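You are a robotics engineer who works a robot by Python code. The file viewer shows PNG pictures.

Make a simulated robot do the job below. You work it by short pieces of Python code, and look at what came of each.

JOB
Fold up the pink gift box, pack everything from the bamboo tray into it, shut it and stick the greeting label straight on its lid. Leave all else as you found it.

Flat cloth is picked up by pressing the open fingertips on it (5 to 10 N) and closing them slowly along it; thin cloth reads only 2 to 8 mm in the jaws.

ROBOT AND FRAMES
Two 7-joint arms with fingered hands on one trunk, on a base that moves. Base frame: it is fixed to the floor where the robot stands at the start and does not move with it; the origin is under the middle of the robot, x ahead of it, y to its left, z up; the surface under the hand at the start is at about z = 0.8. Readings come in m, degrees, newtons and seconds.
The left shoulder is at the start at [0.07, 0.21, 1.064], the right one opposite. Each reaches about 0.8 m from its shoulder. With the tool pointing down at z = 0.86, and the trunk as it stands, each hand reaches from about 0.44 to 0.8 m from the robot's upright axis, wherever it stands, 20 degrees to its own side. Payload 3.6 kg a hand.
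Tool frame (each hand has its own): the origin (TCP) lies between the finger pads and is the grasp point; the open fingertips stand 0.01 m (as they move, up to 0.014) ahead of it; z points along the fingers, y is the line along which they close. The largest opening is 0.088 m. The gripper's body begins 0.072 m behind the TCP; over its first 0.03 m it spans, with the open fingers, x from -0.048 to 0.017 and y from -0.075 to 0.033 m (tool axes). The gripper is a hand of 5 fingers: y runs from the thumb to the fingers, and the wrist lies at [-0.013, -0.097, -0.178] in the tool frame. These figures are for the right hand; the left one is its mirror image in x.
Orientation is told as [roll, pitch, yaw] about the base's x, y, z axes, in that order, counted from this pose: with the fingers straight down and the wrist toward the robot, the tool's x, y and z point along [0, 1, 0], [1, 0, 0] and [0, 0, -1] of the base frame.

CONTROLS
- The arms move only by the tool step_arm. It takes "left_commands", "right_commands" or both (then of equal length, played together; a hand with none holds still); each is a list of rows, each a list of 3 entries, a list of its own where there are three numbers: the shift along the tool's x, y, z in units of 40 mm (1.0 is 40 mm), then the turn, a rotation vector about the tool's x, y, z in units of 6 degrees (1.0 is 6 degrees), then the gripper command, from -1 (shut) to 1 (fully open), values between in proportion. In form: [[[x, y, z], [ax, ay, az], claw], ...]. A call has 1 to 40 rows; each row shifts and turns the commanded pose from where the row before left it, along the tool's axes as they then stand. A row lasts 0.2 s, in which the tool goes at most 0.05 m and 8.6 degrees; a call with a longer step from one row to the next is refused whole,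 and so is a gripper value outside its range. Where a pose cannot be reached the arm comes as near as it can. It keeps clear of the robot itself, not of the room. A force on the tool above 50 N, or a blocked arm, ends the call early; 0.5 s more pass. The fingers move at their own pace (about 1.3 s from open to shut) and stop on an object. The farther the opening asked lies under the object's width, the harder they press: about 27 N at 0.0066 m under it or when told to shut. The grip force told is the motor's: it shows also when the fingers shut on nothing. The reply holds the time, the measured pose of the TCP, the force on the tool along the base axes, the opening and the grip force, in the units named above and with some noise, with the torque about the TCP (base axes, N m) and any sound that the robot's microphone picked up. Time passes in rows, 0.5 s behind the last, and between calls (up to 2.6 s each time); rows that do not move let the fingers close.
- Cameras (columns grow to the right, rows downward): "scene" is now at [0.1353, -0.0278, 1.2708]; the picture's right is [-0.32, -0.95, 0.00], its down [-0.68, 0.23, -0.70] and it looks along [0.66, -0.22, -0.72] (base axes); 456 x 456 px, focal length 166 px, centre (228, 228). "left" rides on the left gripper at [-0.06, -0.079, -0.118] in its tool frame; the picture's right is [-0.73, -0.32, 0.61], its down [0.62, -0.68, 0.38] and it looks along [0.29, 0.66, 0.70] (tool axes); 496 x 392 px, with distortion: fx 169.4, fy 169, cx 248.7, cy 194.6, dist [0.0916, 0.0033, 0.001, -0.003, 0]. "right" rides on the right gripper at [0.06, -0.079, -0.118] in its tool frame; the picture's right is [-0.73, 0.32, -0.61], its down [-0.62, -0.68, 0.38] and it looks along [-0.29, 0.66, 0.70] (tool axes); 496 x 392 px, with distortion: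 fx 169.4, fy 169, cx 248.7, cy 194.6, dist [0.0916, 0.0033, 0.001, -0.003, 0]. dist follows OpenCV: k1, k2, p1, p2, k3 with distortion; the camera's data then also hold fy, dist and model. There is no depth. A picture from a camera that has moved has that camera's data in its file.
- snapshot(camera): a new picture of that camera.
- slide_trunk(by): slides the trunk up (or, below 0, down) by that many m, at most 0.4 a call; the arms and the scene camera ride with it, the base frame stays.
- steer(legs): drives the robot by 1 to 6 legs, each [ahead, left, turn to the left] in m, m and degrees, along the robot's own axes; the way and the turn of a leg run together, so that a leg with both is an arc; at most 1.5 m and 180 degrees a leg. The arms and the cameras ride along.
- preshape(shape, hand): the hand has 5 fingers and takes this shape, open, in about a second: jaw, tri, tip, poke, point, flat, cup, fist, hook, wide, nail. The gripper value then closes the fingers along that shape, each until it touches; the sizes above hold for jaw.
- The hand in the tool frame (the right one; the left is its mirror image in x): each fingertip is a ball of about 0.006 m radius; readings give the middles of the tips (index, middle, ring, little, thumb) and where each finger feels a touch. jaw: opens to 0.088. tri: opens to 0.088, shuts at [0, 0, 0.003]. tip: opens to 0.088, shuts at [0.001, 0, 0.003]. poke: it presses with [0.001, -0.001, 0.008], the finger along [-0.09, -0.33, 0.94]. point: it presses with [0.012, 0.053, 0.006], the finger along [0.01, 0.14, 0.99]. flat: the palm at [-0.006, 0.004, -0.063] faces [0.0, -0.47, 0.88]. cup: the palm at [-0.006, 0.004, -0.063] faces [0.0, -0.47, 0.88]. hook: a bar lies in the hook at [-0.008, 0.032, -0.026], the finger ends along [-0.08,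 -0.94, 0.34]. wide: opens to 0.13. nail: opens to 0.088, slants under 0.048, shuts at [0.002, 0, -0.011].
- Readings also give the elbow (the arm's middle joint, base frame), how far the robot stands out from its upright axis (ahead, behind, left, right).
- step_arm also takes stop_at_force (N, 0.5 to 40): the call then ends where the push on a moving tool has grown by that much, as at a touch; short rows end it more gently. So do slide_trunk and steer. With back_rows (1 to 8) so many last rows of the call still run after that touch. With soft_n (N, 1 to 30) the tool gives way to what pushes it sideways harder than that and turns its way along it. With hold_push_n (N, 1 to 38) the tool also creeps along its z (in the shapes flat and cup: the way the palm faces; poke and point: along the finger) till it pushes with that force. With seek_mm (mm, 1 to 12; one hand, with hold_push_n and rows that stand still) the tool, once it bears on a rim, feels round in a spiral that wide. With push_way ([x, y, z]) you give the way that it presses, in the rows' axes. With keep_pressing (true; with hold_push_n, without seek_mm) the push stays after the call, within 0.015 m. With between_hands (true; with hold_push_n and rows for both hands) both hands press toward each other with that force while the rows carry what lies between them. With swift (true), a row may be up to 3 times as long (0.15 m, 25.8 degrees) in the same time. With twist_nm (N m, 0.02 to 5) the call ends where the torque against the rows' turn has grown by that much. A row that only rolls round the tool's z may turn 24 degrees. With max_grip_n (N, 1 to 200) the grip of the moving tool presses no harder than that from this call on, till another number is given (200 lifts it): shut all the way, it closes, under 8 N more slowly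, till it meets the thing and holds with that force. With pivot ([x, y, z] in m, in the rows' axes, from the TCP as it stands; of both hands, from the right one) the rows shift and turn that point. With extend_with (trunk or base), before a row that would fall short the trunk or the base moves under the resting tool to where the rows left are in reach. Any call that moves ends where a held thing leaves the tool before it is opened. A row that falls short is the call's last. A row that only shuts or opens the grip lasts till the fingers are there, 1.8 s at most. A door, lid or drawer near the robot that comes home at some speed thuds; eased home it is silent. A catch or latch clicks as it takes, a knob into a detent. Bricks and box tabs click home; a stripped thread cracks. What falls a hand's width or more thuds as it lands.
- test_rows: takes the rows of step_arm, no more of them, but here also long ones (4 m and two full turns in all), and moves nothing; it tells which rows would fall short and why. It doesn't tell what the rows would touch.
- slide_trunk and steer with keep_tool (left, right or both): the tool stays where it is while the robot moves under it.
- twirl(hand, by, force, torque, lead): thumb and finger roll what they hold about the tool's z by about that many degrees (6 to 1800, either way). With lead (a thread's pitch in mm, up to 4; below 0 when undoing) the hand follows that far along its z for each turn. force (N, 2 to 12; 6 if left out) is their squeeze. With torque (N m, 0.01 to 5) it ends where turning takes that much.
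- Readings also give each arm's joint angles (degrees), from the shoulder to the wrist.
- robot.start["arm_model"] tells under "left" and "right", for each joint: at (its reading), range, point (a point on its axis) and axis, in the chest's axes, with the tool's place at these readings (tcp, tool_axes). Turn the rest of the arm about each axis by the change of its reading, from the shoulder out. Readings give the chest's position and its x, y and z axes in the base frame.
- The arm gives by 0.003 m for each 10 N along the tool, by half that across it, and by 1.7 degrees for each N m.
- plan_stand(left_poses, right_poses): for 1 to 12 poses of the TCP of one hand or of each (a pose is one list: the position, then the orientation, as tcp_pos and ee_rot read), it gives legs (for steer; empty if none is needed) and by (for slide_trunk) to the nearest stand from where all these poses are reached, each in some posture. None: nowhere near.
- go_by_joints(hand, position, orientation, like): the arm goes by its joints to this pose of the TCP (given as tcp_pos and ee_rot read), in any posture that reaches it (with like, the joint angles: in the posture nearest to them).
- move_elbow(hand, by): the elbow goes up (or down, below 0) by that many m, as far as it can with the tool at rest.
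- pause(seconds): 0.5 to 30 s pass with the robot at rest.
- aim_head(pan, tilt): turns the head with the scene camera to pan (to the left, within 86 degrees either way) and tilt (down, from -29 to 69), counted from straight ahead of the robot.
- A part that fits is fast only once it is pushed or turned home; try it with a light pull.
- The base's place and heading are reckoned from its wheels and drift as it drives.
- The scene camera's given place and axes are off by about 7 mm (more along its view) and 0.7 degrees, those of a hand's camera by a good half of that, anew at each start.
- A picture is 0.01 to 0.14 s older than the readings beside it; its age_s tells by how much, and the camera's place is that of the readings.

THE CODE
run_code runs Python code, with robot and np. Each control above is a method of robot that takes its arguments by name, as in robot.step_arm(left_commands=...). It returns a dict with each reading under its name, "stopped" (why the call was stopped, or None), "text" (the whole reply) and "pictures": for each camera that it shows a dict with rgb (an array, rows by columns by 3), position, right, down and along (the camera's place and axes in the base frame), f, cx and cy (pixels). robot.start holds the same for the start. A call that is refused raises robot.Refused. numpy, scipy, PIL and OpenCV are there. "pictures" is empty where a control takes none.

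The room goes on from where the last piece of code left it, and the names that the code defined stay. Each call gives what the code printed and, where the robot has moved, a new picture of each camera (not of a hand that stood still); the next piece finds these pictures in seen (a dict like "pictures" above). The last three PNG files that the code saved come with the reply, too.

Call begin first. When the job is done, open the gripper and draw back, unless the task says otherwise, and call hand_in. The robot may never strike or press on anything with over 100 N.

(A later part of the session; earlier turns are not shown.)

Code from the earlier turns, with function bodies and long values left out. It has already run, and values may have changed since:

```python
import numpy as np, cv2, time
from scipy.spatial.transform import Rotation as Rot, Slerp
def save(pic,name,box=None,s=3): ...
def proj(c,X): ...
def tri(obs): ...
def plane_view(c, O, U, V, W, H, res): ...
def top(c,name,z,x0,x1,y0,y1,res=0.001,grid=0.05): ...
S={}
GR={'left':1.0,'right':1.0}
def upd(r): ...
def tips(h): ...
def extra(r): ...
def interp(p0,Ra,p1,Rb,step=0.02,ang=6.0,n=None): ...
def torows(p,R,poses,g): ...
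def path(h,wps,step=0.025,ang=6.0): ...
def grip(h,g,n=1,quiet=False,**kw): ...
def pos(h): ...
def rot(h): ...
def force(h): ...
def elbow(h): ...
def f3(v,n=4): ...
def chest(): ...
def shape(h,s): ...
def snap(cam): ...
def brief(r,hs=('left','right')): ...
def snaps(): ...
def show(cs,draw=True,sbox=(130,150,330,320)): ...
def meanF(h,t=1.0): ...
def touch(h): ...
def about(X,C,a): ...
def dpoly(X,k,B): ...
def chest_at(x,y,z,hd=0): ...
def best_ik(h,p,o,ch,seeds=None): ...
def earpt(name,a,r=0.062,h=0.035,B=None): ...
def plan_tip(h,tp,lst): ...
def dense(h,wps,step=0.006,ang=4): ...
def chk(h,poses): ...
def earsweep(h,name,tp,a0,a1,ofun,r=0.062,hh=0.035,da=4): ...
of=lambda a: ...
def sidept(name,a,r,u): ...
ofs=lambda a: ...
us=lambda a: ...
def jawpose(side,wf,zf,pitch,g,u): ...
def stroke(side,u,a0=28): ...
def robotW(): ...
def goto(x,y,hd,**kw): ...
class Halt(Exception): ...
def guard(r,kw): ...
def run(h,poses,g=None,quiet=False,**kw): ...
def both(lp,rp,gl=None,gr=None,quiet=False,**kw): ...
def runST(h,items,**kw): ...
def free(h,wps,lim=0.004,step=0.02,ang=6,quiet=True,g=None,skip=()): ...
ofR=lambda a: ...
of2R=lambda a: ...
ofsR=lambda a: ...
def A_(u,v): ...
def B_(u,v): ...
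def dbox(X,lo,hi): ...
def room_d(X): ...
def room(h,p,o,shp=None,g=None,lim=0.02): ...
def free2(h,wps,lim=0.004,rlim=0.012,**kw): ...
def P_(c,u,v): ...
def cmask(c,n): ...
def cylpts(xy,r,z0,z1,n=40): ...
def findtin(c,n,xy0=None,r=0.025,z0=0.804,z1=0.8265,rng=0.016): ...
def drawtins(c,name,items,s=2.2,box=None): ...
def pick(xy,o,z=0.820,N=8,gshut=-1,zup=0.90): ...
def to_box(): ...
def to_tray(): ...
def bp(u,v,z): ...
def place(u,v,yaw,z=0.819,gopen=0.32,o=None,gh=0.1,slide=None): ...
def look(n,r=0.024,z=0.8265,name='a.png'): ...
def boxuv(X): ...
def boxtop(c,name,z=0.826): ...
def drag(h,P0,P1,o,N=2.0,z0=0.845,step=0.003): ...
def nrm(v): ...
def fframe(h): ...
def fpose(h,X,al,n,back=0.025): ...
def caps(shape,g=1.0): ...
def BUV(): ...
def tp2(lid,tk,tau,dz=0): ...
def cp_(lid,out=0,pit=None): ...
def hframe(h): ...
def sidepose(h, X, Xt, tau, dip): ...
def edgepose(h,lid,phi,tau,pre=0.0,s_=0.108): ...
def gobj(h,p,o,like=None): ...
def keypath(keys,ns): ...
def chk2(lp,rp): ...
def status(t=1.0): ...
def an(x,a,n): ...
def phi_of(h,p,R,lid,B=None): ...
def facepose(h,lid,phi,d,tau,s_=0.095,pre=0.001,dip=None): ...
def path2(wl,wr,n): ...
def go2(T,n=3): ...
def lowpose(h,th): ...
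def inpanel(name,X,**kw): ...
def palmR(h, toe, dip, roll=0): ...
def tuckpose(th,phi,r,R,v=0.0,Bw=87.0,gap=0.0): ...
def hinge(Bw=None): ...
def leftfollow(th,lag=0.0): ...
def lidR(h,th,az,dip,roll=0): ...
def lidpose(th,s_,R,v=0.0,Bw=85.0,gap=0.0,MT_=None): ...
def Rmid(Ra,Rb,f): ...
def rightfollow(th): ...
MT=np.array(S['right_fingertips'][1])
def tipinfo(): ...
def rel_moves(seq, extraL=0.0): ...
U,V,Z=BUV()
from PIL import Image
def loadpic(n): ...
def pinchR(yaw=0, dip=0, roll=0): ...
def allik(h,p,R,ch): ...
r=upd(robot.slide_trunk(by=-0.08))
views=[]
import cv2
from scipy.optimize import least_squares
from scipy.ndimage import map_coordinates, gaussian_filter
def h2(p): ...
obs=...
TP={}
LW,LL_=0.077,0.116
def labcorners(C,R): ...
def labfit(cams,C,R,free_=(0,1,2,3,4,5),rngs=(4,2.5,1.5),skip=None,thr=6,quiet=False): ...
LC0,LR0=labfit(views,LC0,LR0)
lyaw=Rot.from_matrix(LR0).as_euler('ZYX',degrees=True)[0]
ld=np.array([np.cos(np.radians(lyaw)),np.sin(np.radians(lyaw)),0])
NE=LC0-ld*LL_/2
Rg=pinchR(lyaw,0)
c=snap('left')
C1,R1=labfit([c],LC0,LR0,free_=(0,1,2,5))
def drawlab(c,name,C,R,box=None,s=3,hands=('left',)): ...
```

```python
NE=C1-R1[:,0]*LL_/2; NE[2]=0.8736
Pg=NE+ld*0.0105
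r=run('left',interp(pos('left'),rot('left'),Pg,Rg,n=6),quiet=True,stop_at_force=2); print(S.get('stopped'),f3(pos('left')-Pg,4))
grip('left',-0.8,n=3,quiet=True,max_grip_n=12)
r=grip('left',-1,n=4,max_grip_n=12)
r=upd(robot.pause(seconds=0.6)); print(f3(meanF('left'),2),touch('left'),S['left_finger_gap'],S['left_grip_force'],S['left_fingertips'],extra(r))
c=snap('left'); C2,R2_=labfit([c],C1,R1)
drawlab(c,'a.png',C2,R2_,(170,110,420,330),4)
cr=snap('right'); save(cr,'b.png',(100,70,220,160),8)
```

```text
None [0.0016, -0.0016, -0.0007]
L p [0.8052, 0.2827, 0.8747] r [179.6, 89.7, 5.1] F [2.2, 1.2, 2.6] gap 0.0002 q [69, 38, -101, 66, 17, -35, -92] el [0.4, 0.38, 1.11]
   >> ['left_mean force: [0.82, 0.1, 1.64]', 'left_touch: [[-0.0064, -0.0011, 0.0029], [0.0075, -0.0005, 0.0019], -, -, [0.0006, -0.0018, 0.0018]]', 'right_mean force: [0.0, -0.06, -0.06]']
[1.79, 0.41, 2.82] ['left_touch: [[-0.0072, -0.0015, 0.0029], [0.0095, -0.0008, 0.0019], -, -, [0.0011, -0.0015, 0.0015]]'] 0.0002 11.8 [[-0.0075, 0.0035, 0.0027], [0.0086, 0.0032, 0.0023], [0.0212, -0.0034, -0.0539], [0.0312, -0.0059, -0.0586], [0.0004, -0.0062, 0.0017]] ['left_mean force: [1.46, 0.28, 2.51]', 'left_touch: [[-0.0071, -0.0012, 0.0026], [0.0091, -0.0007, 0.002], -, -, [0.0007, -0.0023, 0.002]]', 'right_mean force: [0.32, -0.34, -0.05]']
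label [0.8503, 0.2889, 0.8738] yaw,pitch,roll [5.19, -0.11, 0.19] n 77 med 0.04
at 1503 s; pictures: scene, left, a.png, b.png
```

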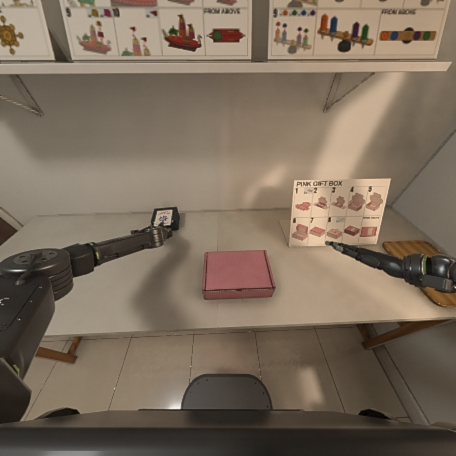

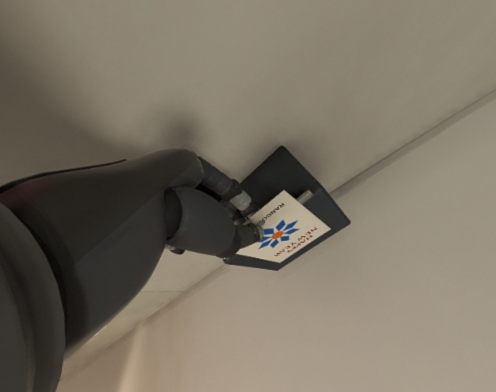

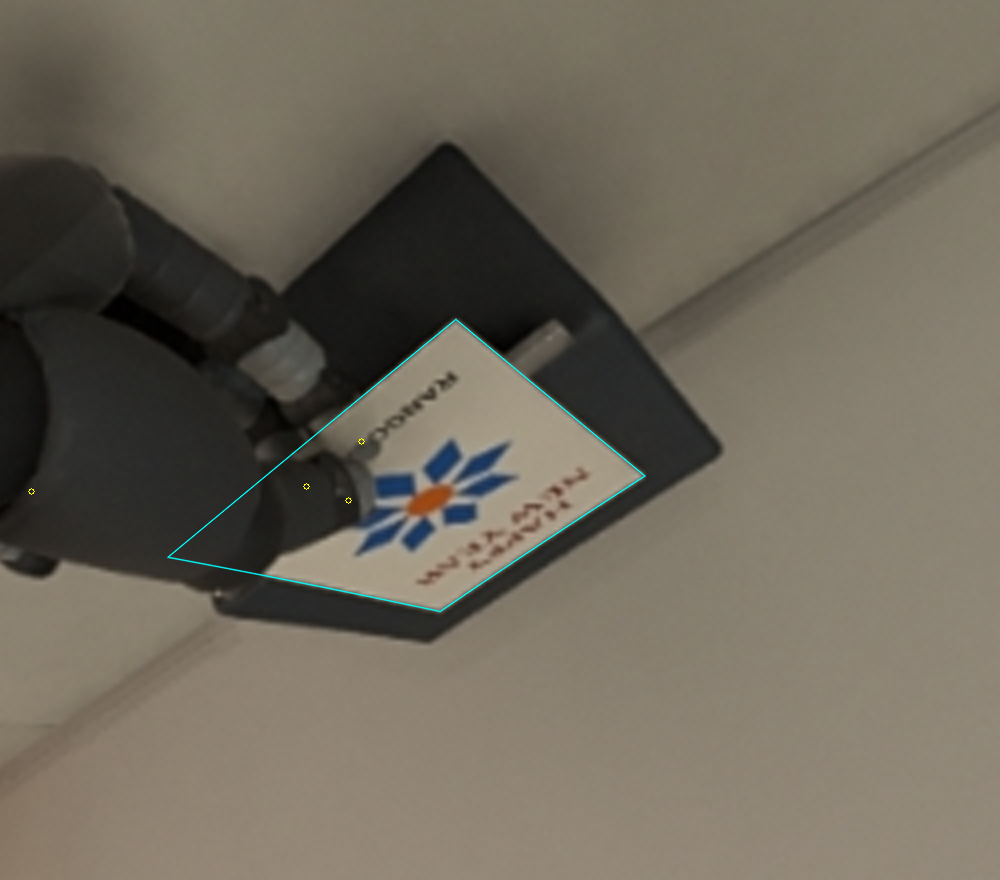

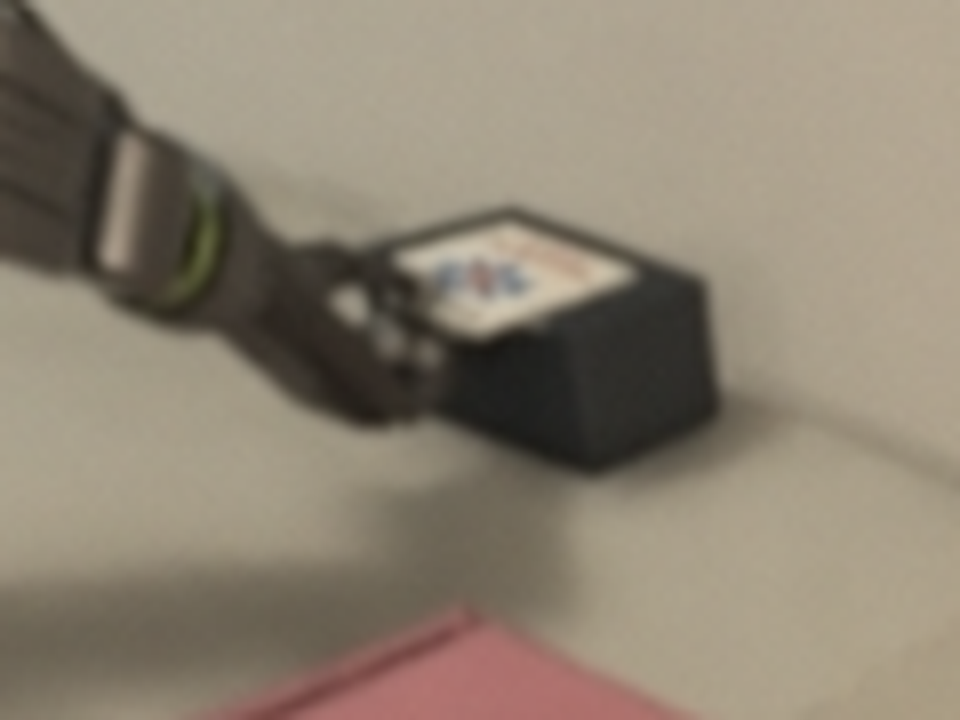

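```python
p0=pos('left'); R0_=rot('left')
r=run('left',[(p0+Z*0.0008,R0_),(p0+Z*0.0016,R0_)]+[(p0+Z*(0.0016+0.0003*k)-ld*0.001*k,R0_) for k in range(1,11)],quiet=True,stop_at_force=5)
print(S.get('stopped'),f3(pos('left')-p0,4),f3(force('left'),1),extra(r))
r=upd(robot.pause(seconds=0.5)); print(f3(meanF('left'),2),touch('left'),S['left_finger_gap'],S['left_grip_force'])
c=snap('left'); C3,R3_=labfit([c],C2+(pos('left')-p0)*0.5,R2_,rngs=(8,5,2.5,1.5))
drawlab(c,'a.png',C3,R3_,(170,110,420,330),4)
print('label near edge in tool',f3(rot('left').T@(C3-R3_[:,0]*LL_/2-pos('left')),4))
cr=snap('right'); save(cr,'b.png',(100,70,220,160),8)
```

```text
stopped in row 7 (left hand): the force on the tool changed by as much as was asked; the commanded pose now lies on the row's line, as far along as the tool got [-0.0012, 0.001, 0.0005] [-0.4, -0.0, 0.0] ['left_touch: [[-0.0068, -0.0013, 0.0033], [0.0094, -0.0014, 0.0023], -, -, [0.0006, -0.001, 0.0012]]', "left joints allow a turn about the tool's z of: [90.0, -100.0]", "stopped in row 7 (left hand): the force on the tool changed by as much as was asked; the commanded pose now lies on the row's line, as far along as the tool got"]
[0.11, -0.11, -0.19] ['left_touch: [[-0.0066, -0.0008, 0.0029], [0.0058, -0.0016, 0.0025], -, -, [0.0008, -0.0017, 0.0022]]'] 0.0002 12.4
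label [0.8478, 0.2871, 0.8754] yaw,pitch,roll [4.2, -0.86, 1.24] n 77 med 0.05
label near edge in tool [-0.0004, 0.0011, -0.0139]
at 1507 s; pictures: scene, left, a.png, b.png
```

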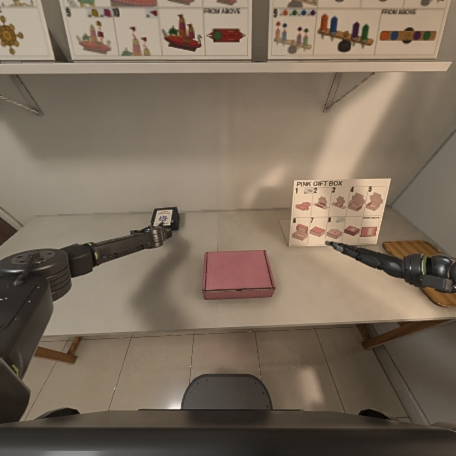

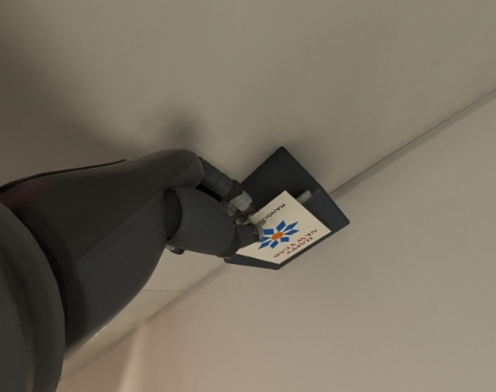

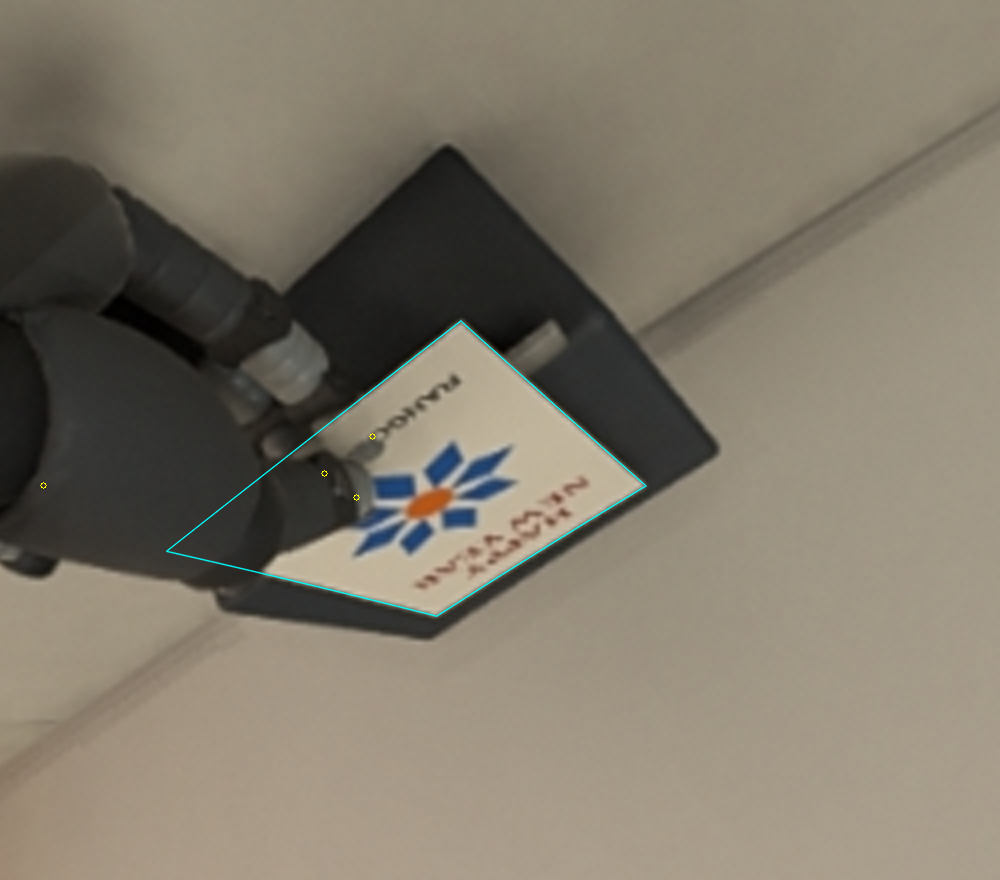

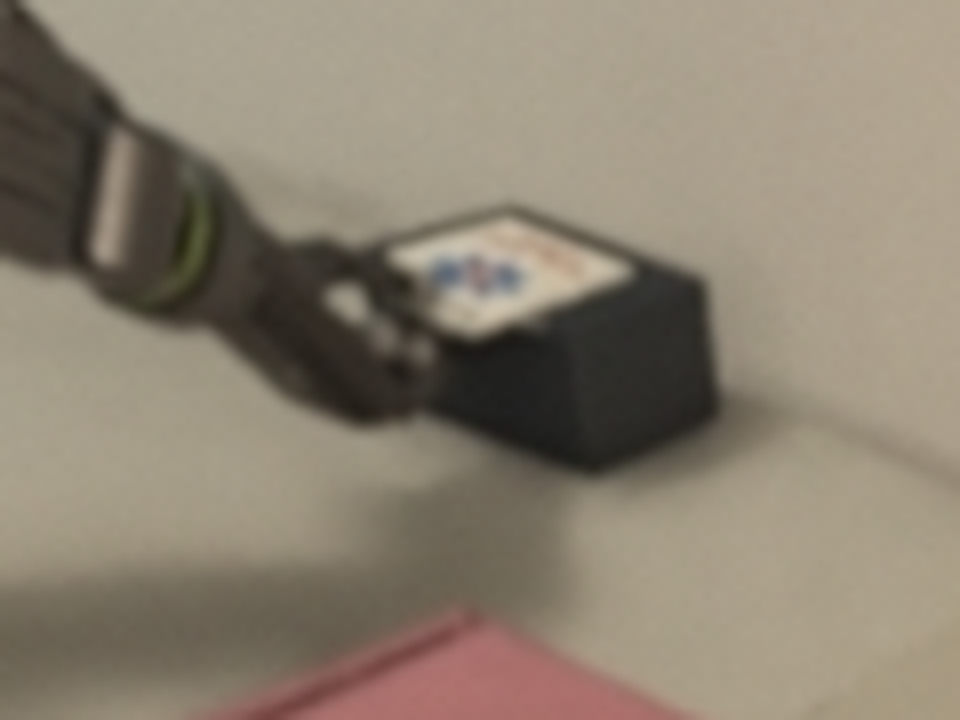

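```python
def totool(C,R): return rot('left').T@(C-pos('left')),rot('left').T@R
def fromtool(Ct,Rt,p=None,R=None):
    p=pos('left') if p is None else p; R=rot('left') if R is None else R
    return p+R@Ct,R@Rt
LT=totool(C3,R3_)
p0=pos('left'); R0_=rot('left')
ps=[(p0+Z*0.002*k-ld*0.001*k,R0_) for k in range(1,6)]+interp(p0+Z*0.01-ld*0.005,R0_,p0+Z*0.07-ld*0.06,R0_,n=8)
r=run('left',ps,quiet=True,stop_at_force=5); print(S.get('stopped'))
r=upd(robot.pause(seconds=0.5)); print(f3(meanF('left'),2),touch('left'),S['left_finger_gap'],S['left_grip_force'])
c=snap('left'); C4,R4=labfit([c],*fromtool(*LT),rngs=(8,5,2.5,1.5),thr=4)
LT=totool(C4,R4); print(f3(LT[0],4),f3(Rot.from_matrix(pinchR()@LT[1]).as_euler('ZYX',degrees=True),2))
drawlab(c,'a.png',C4,R4,(130,60,420,330),3)
cr=snap('right'); save(cr,'b.png',(90,50,220,160),7)
```

```text
None
[0.34, -0.18, -0.21] ['left_touch: [[-0.0071, -0.001, 0.0028], [0.0083, -0.0014, 0.0031], -, -, [0.0013, -0.0006, 0.0031]]'] 0.0002 12.3
label [0.7895, 0.282, 0.9458] yaw,pitch,roll [3.62, -1.33, 0.67] n 77 med 0.21
[0.0006, -0.0005, 0.0468] [-1.89, -0.93, 0.7]
at 1513 s; pictures: scene, left, a.png, b.png
```

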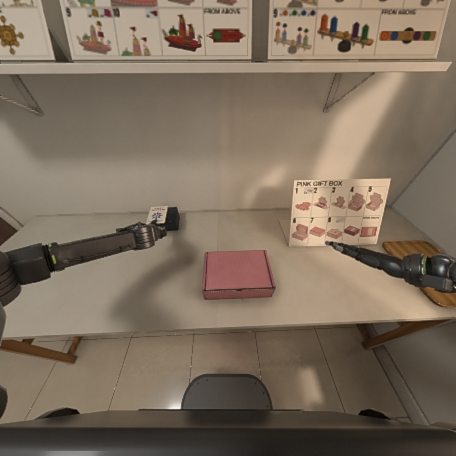

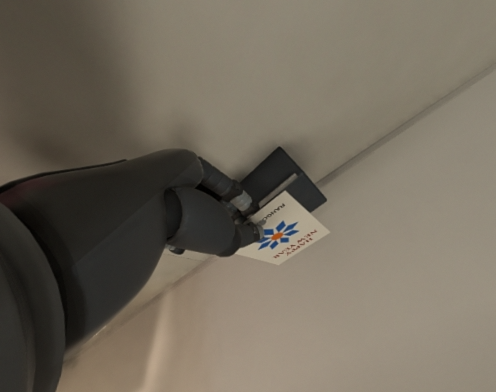

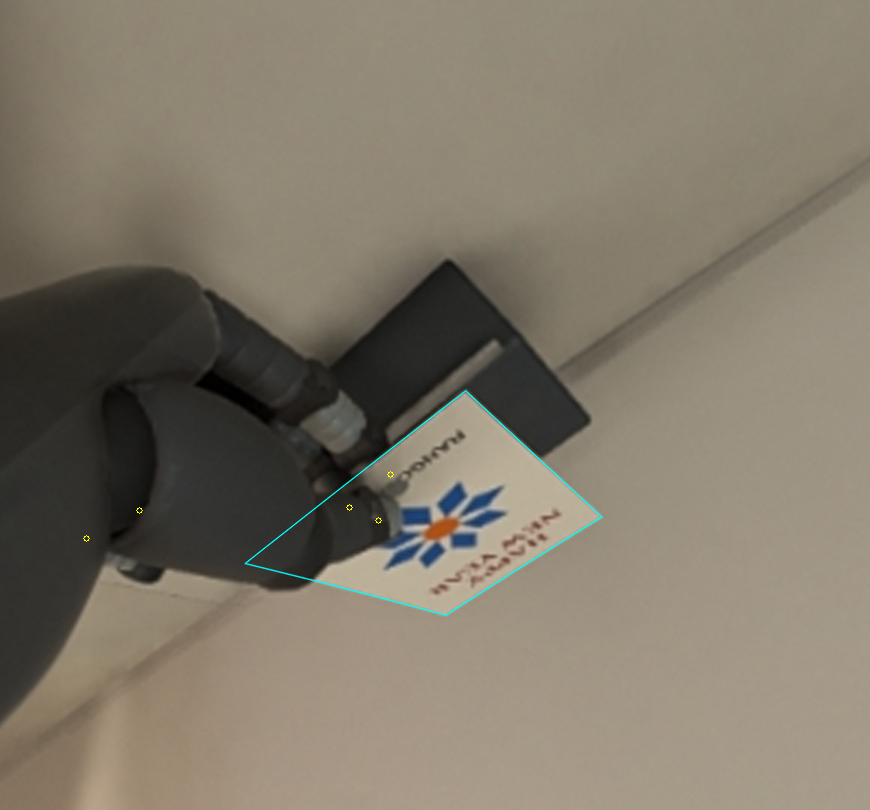

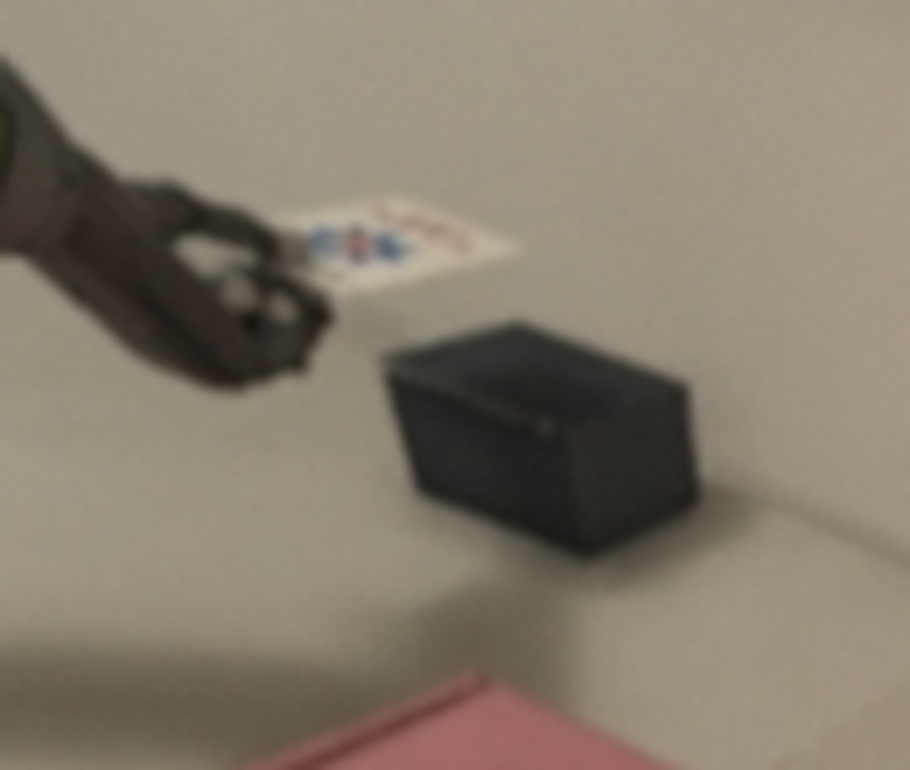

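```python
Rpin=palmR('right',55,45,20)
Xpin=np.array([0.59,-0.068,0.893])
for cx,cy,cz in ((0.0,-0.12,1.28),(0.0,-0.08,1.28),(0.03,-0.10,1.28),(-0.02,-0.10,1.25),(0.0,-0.10,1.33)):
    ch=(np.array([cx,cy,cz]),Rot.from_euler('z',-3,degrees=True).as_matrix())
    print(cx,cy,cz,'L',allik('left',np.array([0.495,-0.068,0.92]),pinchR(-1,20),ch)[:1],'R',allik('right',Xpin-Rpin@MT,Rpin,ch)[:2])
print(S['right_joint angles'],chest()[0])
```

```text
0.0 -0.12 1.28 L [(15, [86.0, 21.0, -128.0, 111.0, 35.0, -66.0, -63.0])] R [(34, [79.0, 13.0, -108.0, 70.0, 90.0, -47.0, 8.0]), (22, [68.0, 14.0, -89.0, 70.0, 75.0, -59.0, 7.0])]
0.0 -0.08 1.28 L [(15, [87.0, 12.0, -128.0, 106.0, 39.0, -66.0, -60.0])] R [(35, [80.0, 19.0, -108.0, 74.0, 91.0, -46.0, 6.0]), (24, [69.0, 21.0, -91.0, 74.0, 78.0, -57.0, 4.0])]
0.03 -0.1 1.28 L [(10, [86.0, 16.0, -129.0, 114.0, 35.0, -71.0, -57.0])] R [(35, [80.0, 19.0, -110.0, 82.0, 85.0, -46.0, 16.0]), (22, [67.0, 21.0, -90.0, 82.0, 72.0, -59.0, 12.0])]
-0.02 -0.1 1.25 L [(16, [91.0, 18.0, -126.0, 108.0, 42.0, -65.0, -66.0])] R [(31, [82.0, 15.0, -106.0, 69.0, 95.0, -50.0, 3.0]), (20, [71.0, 16.0, -88.0, 69.0, 80.0, -61.0, 3.0])]
0.0 -0.1 1.33 L [(17, [80.0, 14.0, -130.0, 101.0, 32.0, -64.0, -60.0])] R [(36, [74.0, 13.0, -109.0, 65.0, 90.0, -43.0, 3.0]), (30, [65.0, 14.0, -94.0, 65.0, 78.0, -51.0, 2.0])]
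[97.6, 109.5, -103.2, 133.0, 108.5, -41.5, 10.2] [0.07172346 0.01901119 1.2114    ]
at 1513 s; pictures: none, as the robot has not moved
```

```python
r=upd(robot.slide_trunk(by=0.11)); print(r['stopped'])
goto(-0.025,-0.09,robotW()[2])
r=upd(robot.pause(seconds=0.5)); print(touch('left'))
c=snap('left'); C4,R4=labfit([c],*fromtool(*LT),rngs=(6,4,2.5,1.5),thr=4)
LT=totool(C4,R4); print(f3(LT[0],4),f3(Rot.from_matrix(pinchR()@LT[1]).as_euler('ZYX',degrees=True),2))
wps=[(np.array([0.56,0.06,1.03]),pinchR(0,10)),(np.array([0.495,-0.066,0.985]),pinchR(1,20))]
t=robot.test_rows(left_commands=torows(pos('left'),rot('left'),path('left',wps,0.04,8)[:40],GR['left']))['text']; print(t[:200])
if t.startswith('every'):
    run('left',path('left',wps,0.015,3))
    upd(robot.pause(seconds=0.5))
    cs=snaps(); C4,R4=labfit([cs[1]],*fromtool(*LT),rngs=(6,4,2.5,1.5),thr=4)
    LT=totool(C4,R4); print(f3(LT[0],4),f3(Rot.from_matrix(pinchR()@LT[1]).as_euler('ZYX',degrees=True),2))
    show(cs)
```

```text
None
robot [-0.024, -0.093, -3.0] None chest [-0.017, -0.092, 1.324]
['left_touch: [[-0.0068, -0.0005, 0.0023], [0.0078, -0.0012, 0.0022], -, -, [0.001, -0.0008, 0.002]]']
label [0.7004, 0.173, 1.0559] yaw,pitch,roll [3.71, -1.05, 0.8] n 76 med 0.22
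[-0.0001, -0.0007, 0.0473] [-1.49, -0.85, 0.81]
every row is in reach
left fingertips at the last pose, as now bent (base frame): [[0.465, -0.187, 0.981], [0.461, -0.201, 0.981], [0.408, -0.203, 1.007], [0.401, -0.21, 1.01], [0.465, -0.195, 0.989]]
L p [0.4968, -0.0684, 0.9846] r [0.4, 70.3, -178.4] F [0.4, -0.1, -0.1] gap 0.0002 q [81, 21, -116, 107, 38, -73, -71] el [0.36, 0.18, 1.27]
   >> ['left_touch: [[-0.0067, -0.0001, 0.0028], [0.0048, -0.0011, 0.0015], -, -, [0.0004, -0.001, 0.0018]]']
label [0.5395, -0.0669, 0.9699] yaw,pitch,roll [-0.03, 19.32, -1.18] n 74 med 0.04
[-0.001, -0.0009, 0.0451] [-1.14, -0.48, -0.62]
at 1522 s; pictures: scene, right, left, s.png, l.png, r.png
```

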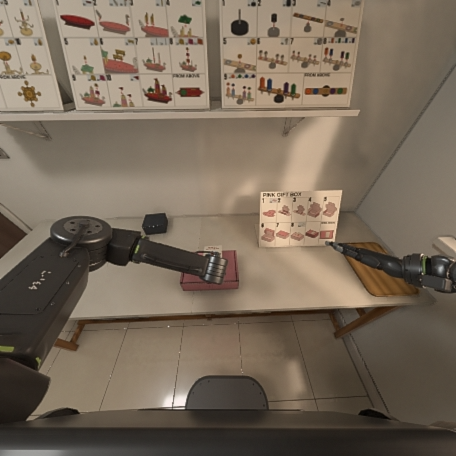

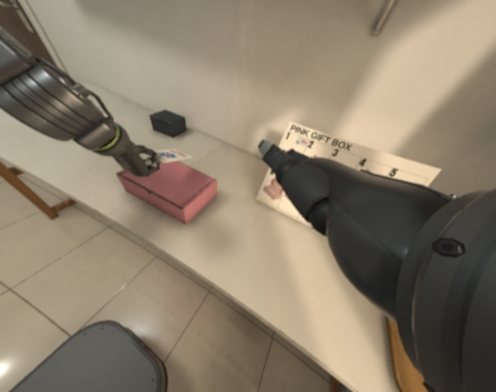

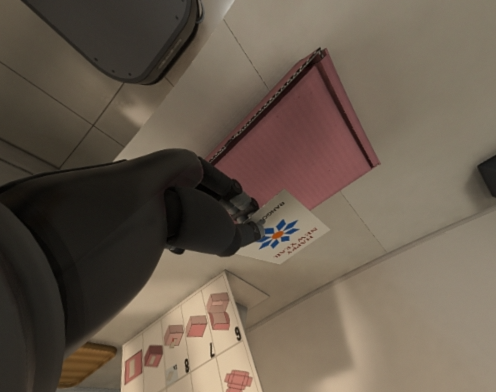

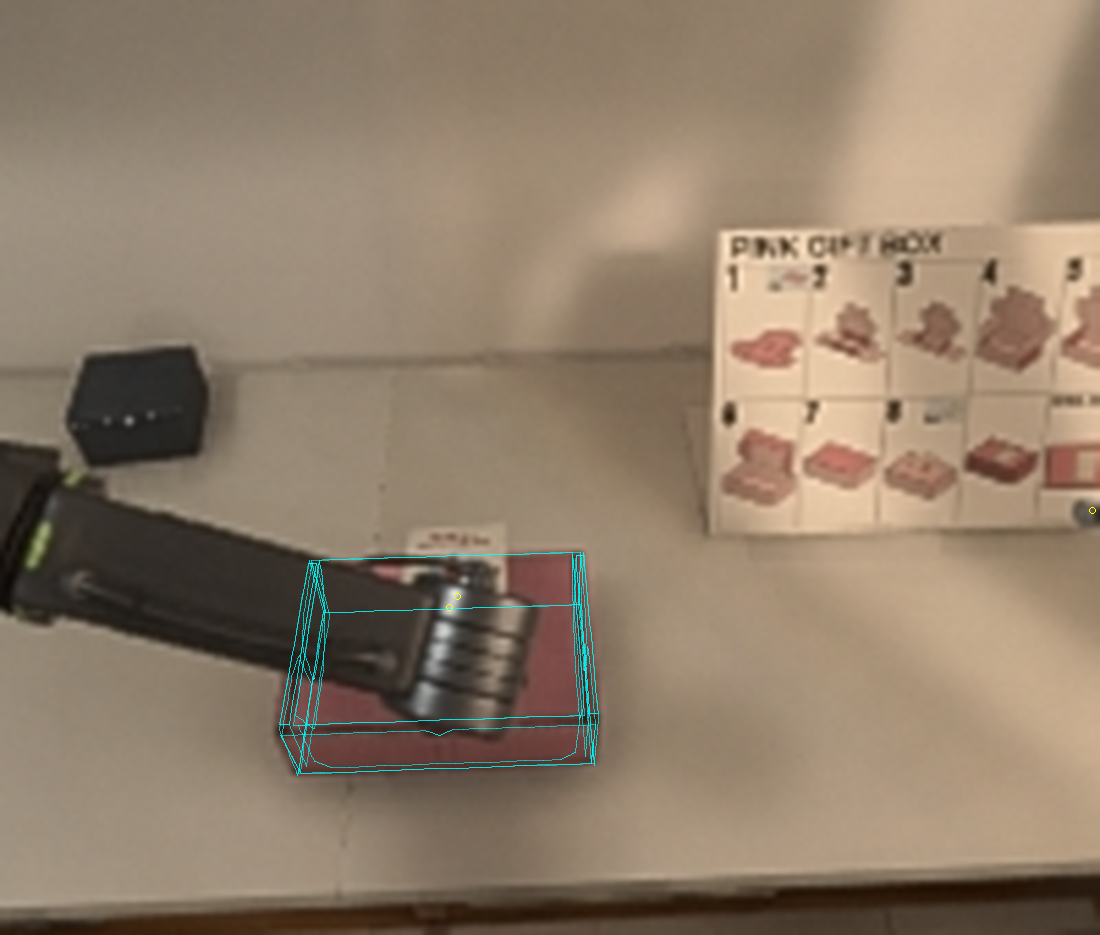

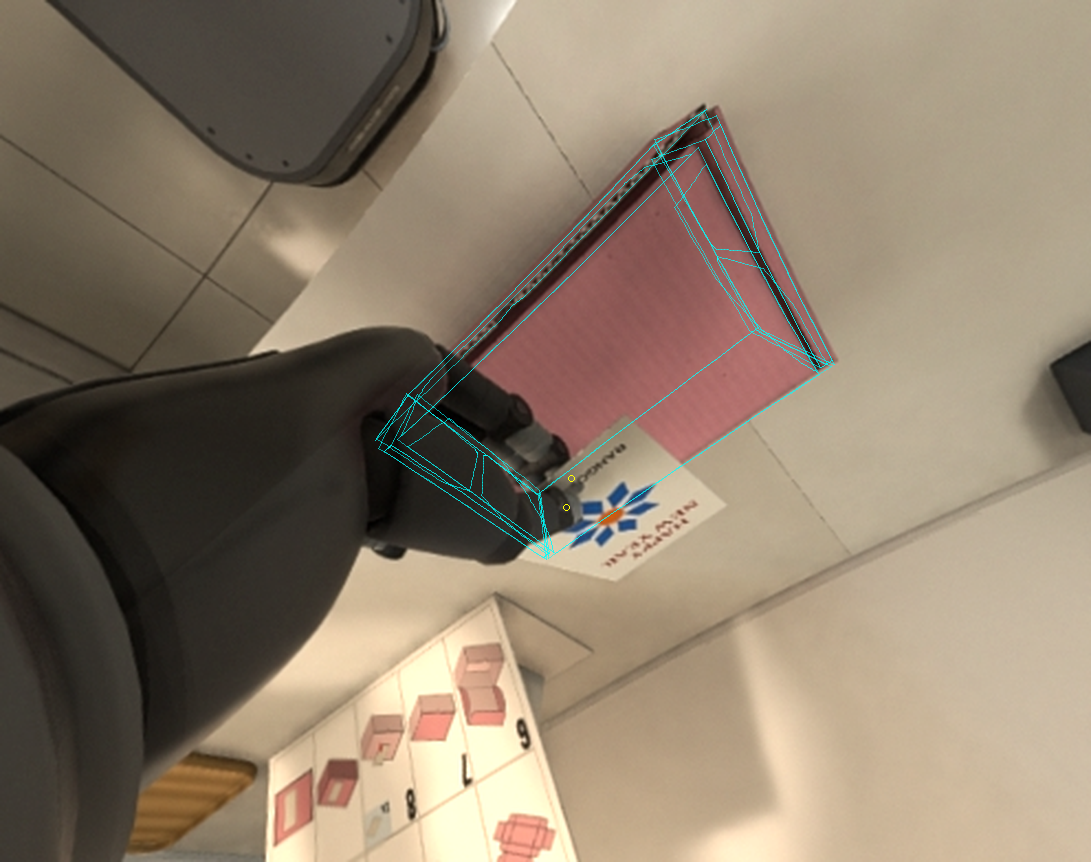

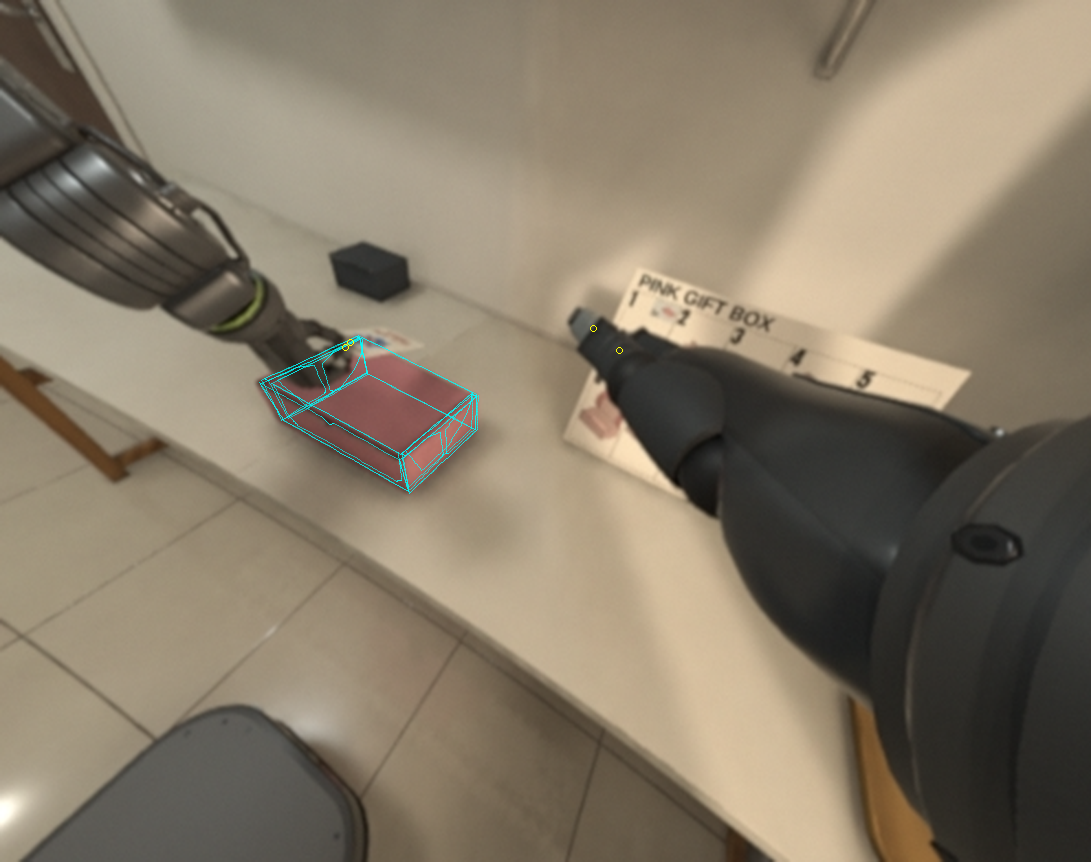

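```python
Rs=palmR('right',48,8,70)
ps_=np.array([0.625,-0.215,0.915])-Rs@MT
camp=ps_+Rs@np.array([0.06,-0.079,-0.118]); print(f3(ps_),f3(camp),allik('right',ps_,Rs,chest())[:2])
free2('right',[(np.array([0.42,-0.36,1.04]),Rmid(rot('right'),Rs,0.6)),(ps_+np.array([-0.03,-0.03,0.02]),Rs),(ps_,Rs)],lim=0.012)
run('left',interp(pos('left'),rot('left'),np.array([0.495,-0.068,0.95]),pinchR(0,20),n=5),quiet=True)
r=upd(robot.pause(seconds=0.5)); brief(r)
cs=snaps(); C4,R4=labfit([cs[1]],*fromtool(*LT),rngs=(6,4,2.5,1.5),thr=4)
LT=totool(C4,R4); print(f3(LT[0],4),f3(Rot.from_matrix(pinchR()@LT[1]).as_euler('ZYX',degrees=True),2))
save(cs[2],'r.png',None,2); drawlab(cs[1],'l.png',C4,R4,None,2)
U,V,Z=BUV()
im=np.array(plane_view(cs[2],np.array([0.36,-0.085,1.04]),np.array([1.,0,0]),-Z,0.30,0.22,0.00025)).copy()
for x in np.arange(0.36,0.66,0.02): cv2.line(im,(int((x-0.36)/0.00025),0),(int((x-0.36)/0.00025),879),(0,255,255),1); cv2.putText(im,'%.2f'%x,(int((x-0.36)/0.00025)+2,12),0,0.4,(255,255,0))
for z in np.arange(0.82,1.04,0.02): cv2.line(im,(0,int((1.04-z)/0.00025)),(1199,int((1.04-z)/0.00025)),(0,255,255),1); cv2.putText(im,'%.2f'%z,(2,int((1.04-z)/0.00025)-2),0,0.4,(255,255,0))
Image.fromarray(im).save('a.png')
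```

```text
[0.5368, -0.2323, 0.9042] [0.4795, -0.3319, 1.0069] [(21, [45.0, 22.0, -57.0, 33.0, 138.0, -60.0, -47.0]), (18, [63.0, 21.0, -129.0, 33.0, 34.0, 59.0, 112.0])]
L p [0.4949, -0.0662, 0.9484] r [-0.0, 69.9, -179.7] F [0.1, 0.2, -0.6] gap 0.0002 q [77, 20, -118, 103, 33, -70, -70] el [0.35, 0.18, 1.24]
R p [0.5379, -0.2321, 0.9039] r [58.2, -6.9, 22.9] F [-0.4, -0.3, 0.3] gap 0.0805 q [45, 24, -62, 35, 143, -58, -48] el [0.25, -0.41, 1.13]
   >> ['left_mean force: [0.35, 0.21, 0.18]', 'left_touch: [[-0.0081, 0.0003, 0.003], [0.0071, -0.0012, 0.0007], -, -, [0.0002, -0.0012, 0.0017]]', 'right_mean force: [0.11, -0.13, -0.26]']
label [0.5369, -0.0662, 0.9337] yaw,pitch,roll [-2.5, 17.95, -2.52] n 77 med 0.19
[0.0002, -0.0007, 0.0445] [-2.67, -2.12, -1.56]
at 1529 s; pictures: scene, right, left, r.png, l.png, a.png
```

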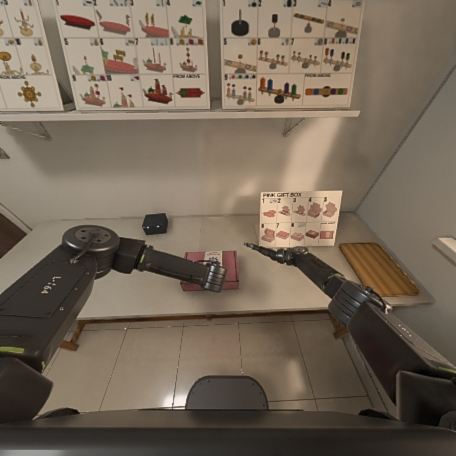

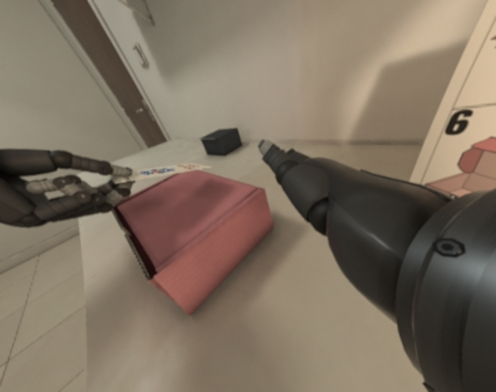

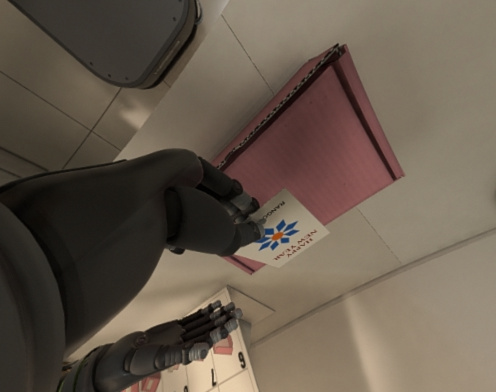

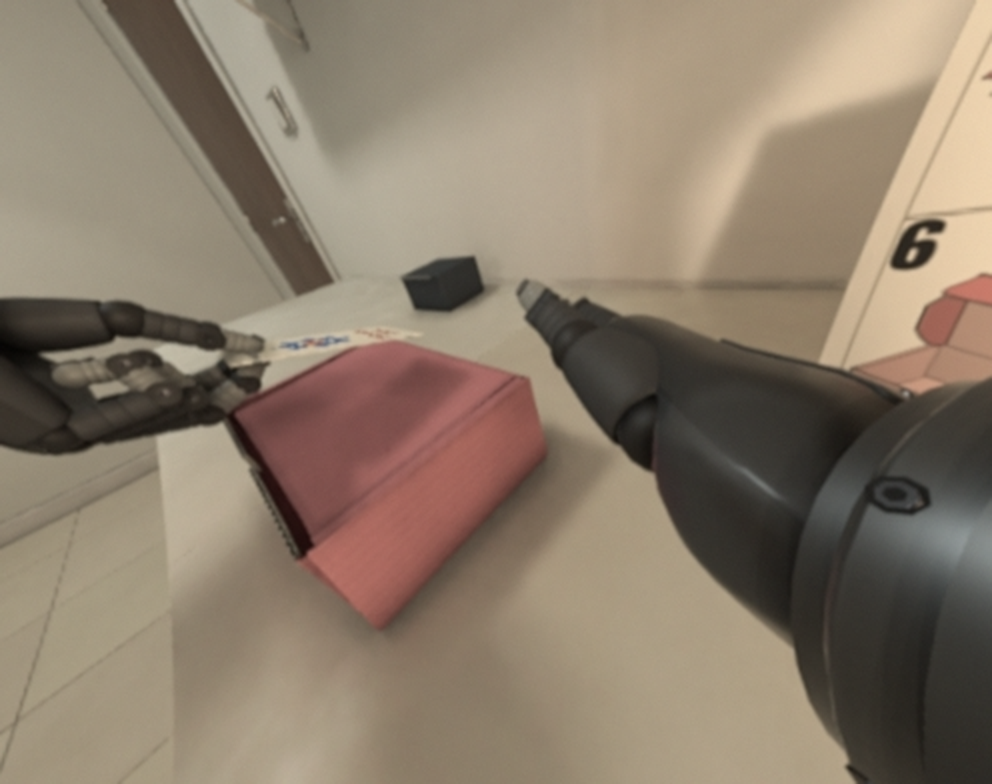

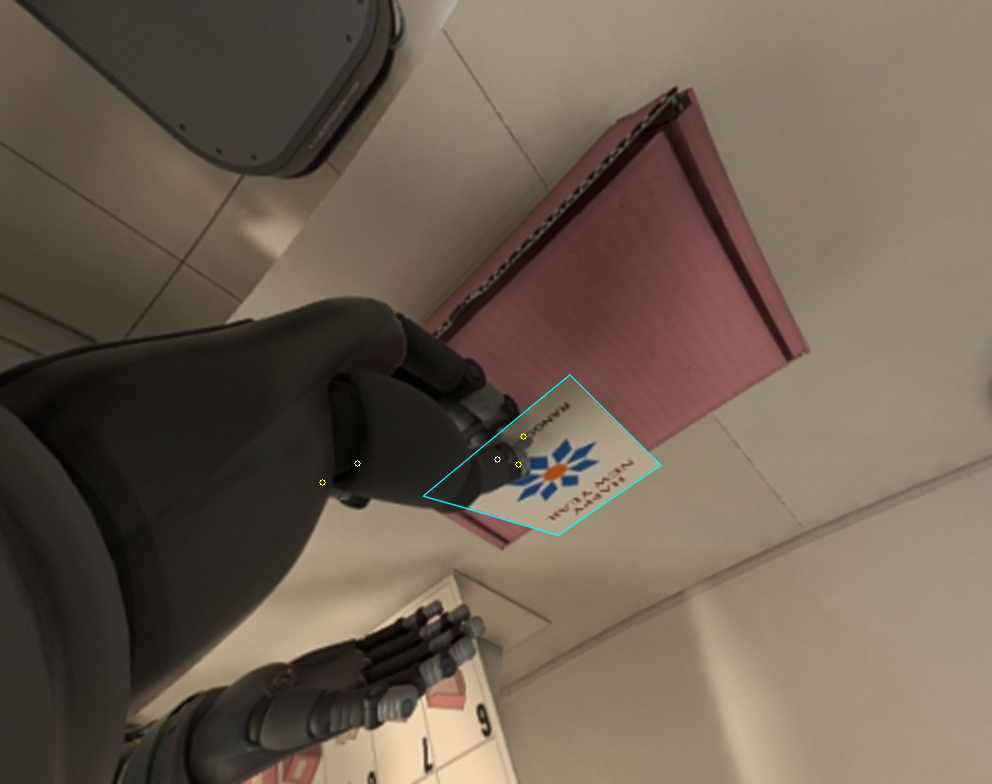

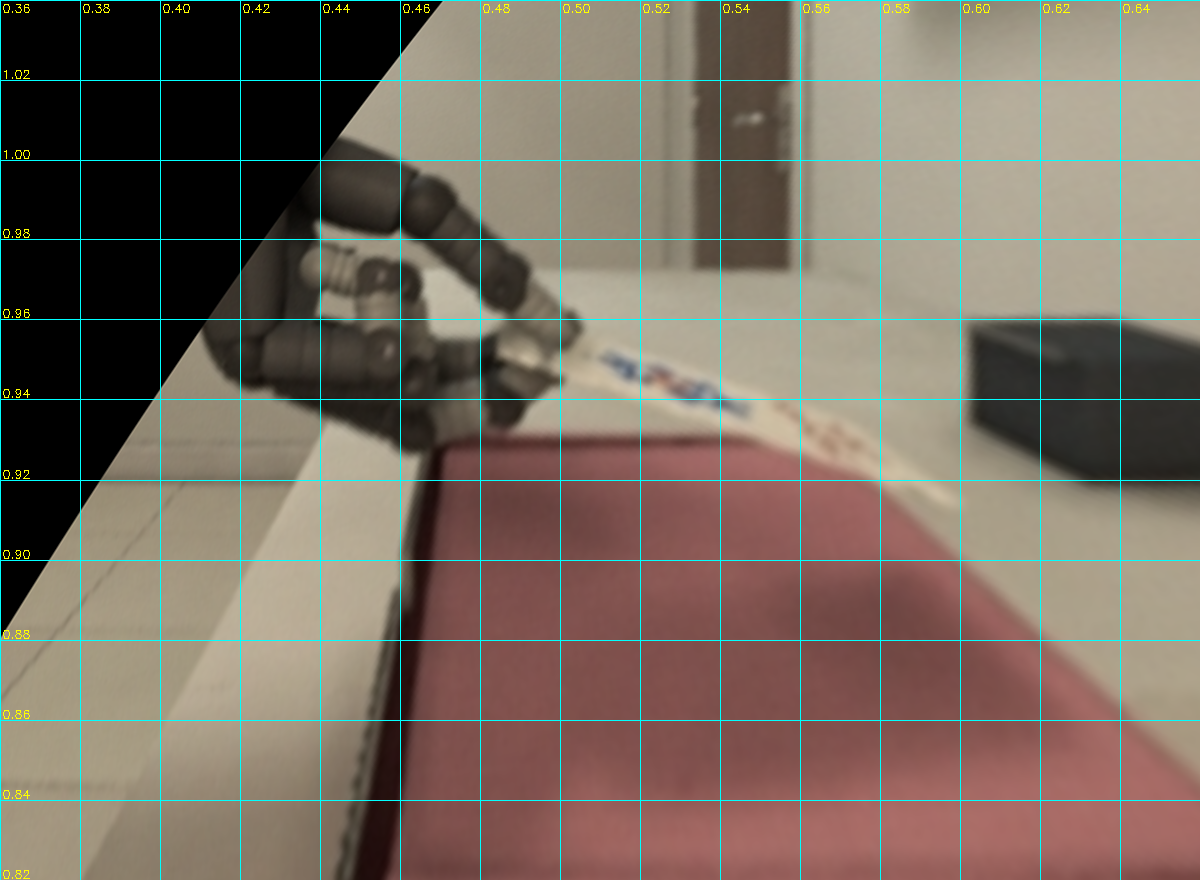

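```python
def pinkness(c):
    a=c['rgb'].astype(float); return gaussian_filter((a[:,:,0]-a[:,:,1])/(a.sum(2)/3+10)*100,0.4)
def edgeline(c,A,B_,outw,z,rg=0.012,n=30,img=None,thr=3):
    g=pinkness(c) if img is None else img; pts=[]
    for t in np.linspace(0,1,n):
        X=A+(B_-A)*t; s=np.arange(-rg,rg,0.0002); P=np.array([np.array(proj(c,np.r_[(X+outw*k)[:2],z])).ravel() for k in s])
        v=map_coordinates(g,[P[:,1],P[:,0]],order=1); gr=v[:-8]-v[8:]; j=np.argmax(gr)
        if gr[j]>thr:
            lo,hi=max(j-8,0),min(j+9,len(gr)); w=np.maximum(gr[lo:hi]-gr[j]*0.5,0); pts.append((X+outw*((s[lo+4:hi+4]*w).sum()/w.sum()))[:2])
    pts=np.array(pts); d=(B_-A)[:2]/np.linalg.norm((B_-A)[:2]); nn=outw[:2]
    a_=(pts-A[:2])@d; b_=(pts-A[:2])@nn; o=least_squares(lambda x:b_-x[0]-x[1]*a_,[np.median(b_),0],loss='cauchy',f_scale=0.0004)
    dd=d+nn*o.x[1]; return A[:2]+nn*o.x[0],dd/np.linalg.norm(dd),len(pts),float(np.median(np.abs(o.fun)))
def boxedges(c):
    U,V,Z=BUV()
    b=edgeline(c,bp(0.082,0.115,0.885),bp(0.082,0.025,0.885),U,0.885)
    l=edgeline(c,bp(-0.07,0.126,0.885),bp(0.07,0.126,0.885),V,0.885)
    yb=np.degrees(np.arctan2(b[1][0],-b[1][1])); yl=np.degrees(np.arctan2(l[1][1],l[1][0]))
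    t=np.linalg.solve(np.c_[b[1],-l[1]],l[0]-b[0]); cor=b[0]+b[1]*t[0]
    return yb,yl,cor,(b[2:],l[2:])
def measure(n=3):
    global LT
    out=[]
    for i in range(n):
        c=snap('left'); C,R=labfit([c],*fromtool(*LT),rngs=(4,2.5,1.5),thr=4,quiet=True); LT=totool(C,R)
        yb,yl,cor,q=boxedges(c); e=Rot.from_matrix(R).as_euler('ZYX',degrees=True); FE=C+R[:,0]*LL_/2
        out.append(np.r_[yb,yl,cor,e,FE]); print('box yaw back %.2f left %.2f corner'%(yb,yl),f3(cor,4),'| label',f3(e,2),'far edge',f3(FE,4),'intool',f3(Rot.from_matrix(pinchR()@LT[1]).as_euler('ZYX',degrees=True),2))
    return np.mean(out,0),c,C,R
m,c,C4,R4=measure(4)
print(f3(m,4))
```

```text
box yaw back -0.89 left -0.89 corner [0.6141, 0.0706] | label [-2.49, 17.92, -2.57] far edge [0.5921, -0.0686, 0.9158] intool [-2.66, -2.16, -1.62]
box yaw back -0.85 left -0.91 corner [0.6141, 0.0706] | label [-2.51, 17.9, -2.54] far edge [0.5921, -0.0686, 0.9159] intool [-2.68, -2.18, -1.57]
box yaw back -0.88 left -0.90 corner [0.6141, 0.0706] | label [-2.52, 17.92, -2.54] far edge [0.5921, -0.0686, 0.9158] intool [-2.68, -2.16, -1.57]
box yaw back -0.88 left -0.93 corner [0.6141, 0.0706] | label [-2.5, 17.92, -2.58] far edge [0.5922, -0.0686, 0.9158] intool [-2.66, -2.16, -1.62]
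[-0.8781, -0.9064, 0.6141, 0.0706, -2.5037, 17.9139, -2.5575, 0.5921, -0.0686, 0.9158]
at 1529 s; pictures: none, as the robot has not moved
```

```python
top(c,'a.png',0.882,0.42,0.66,-0.22,0.12,res=0.0003,grid=0.02)
cr=snap('right'); top(cr,'b.png',0.882,0.42,0.66,-0.22,0.12,res=0.0003,grid=0.02)
for nm,uvl,uvr in (('backleft',(810,351),(388,339)),('backright',(503,549),(529,378)),('frontleft',(692,89),(228,416))):
    print(nm,tri([(c,h2(uvl)),(cr,h2(uvr))]))
```

```text
backleft (array([0.63438464, 0.07891232, 0.86797089]), [array([-0.1, -0.1]), array([-0. , -0.1])])
backright (array([ 0.6184858 , -0.17400925,  0.88005137]), [array([0.6, 1. ]), array([-0.3,  1.2])])
frontleft (array([0.46182954, 0.07827772, 0.87432205]), [array([-0.8, -0.7]), array([ 0.3, -0.4])])
at 1529 s; pictures: a.png, b.png
```

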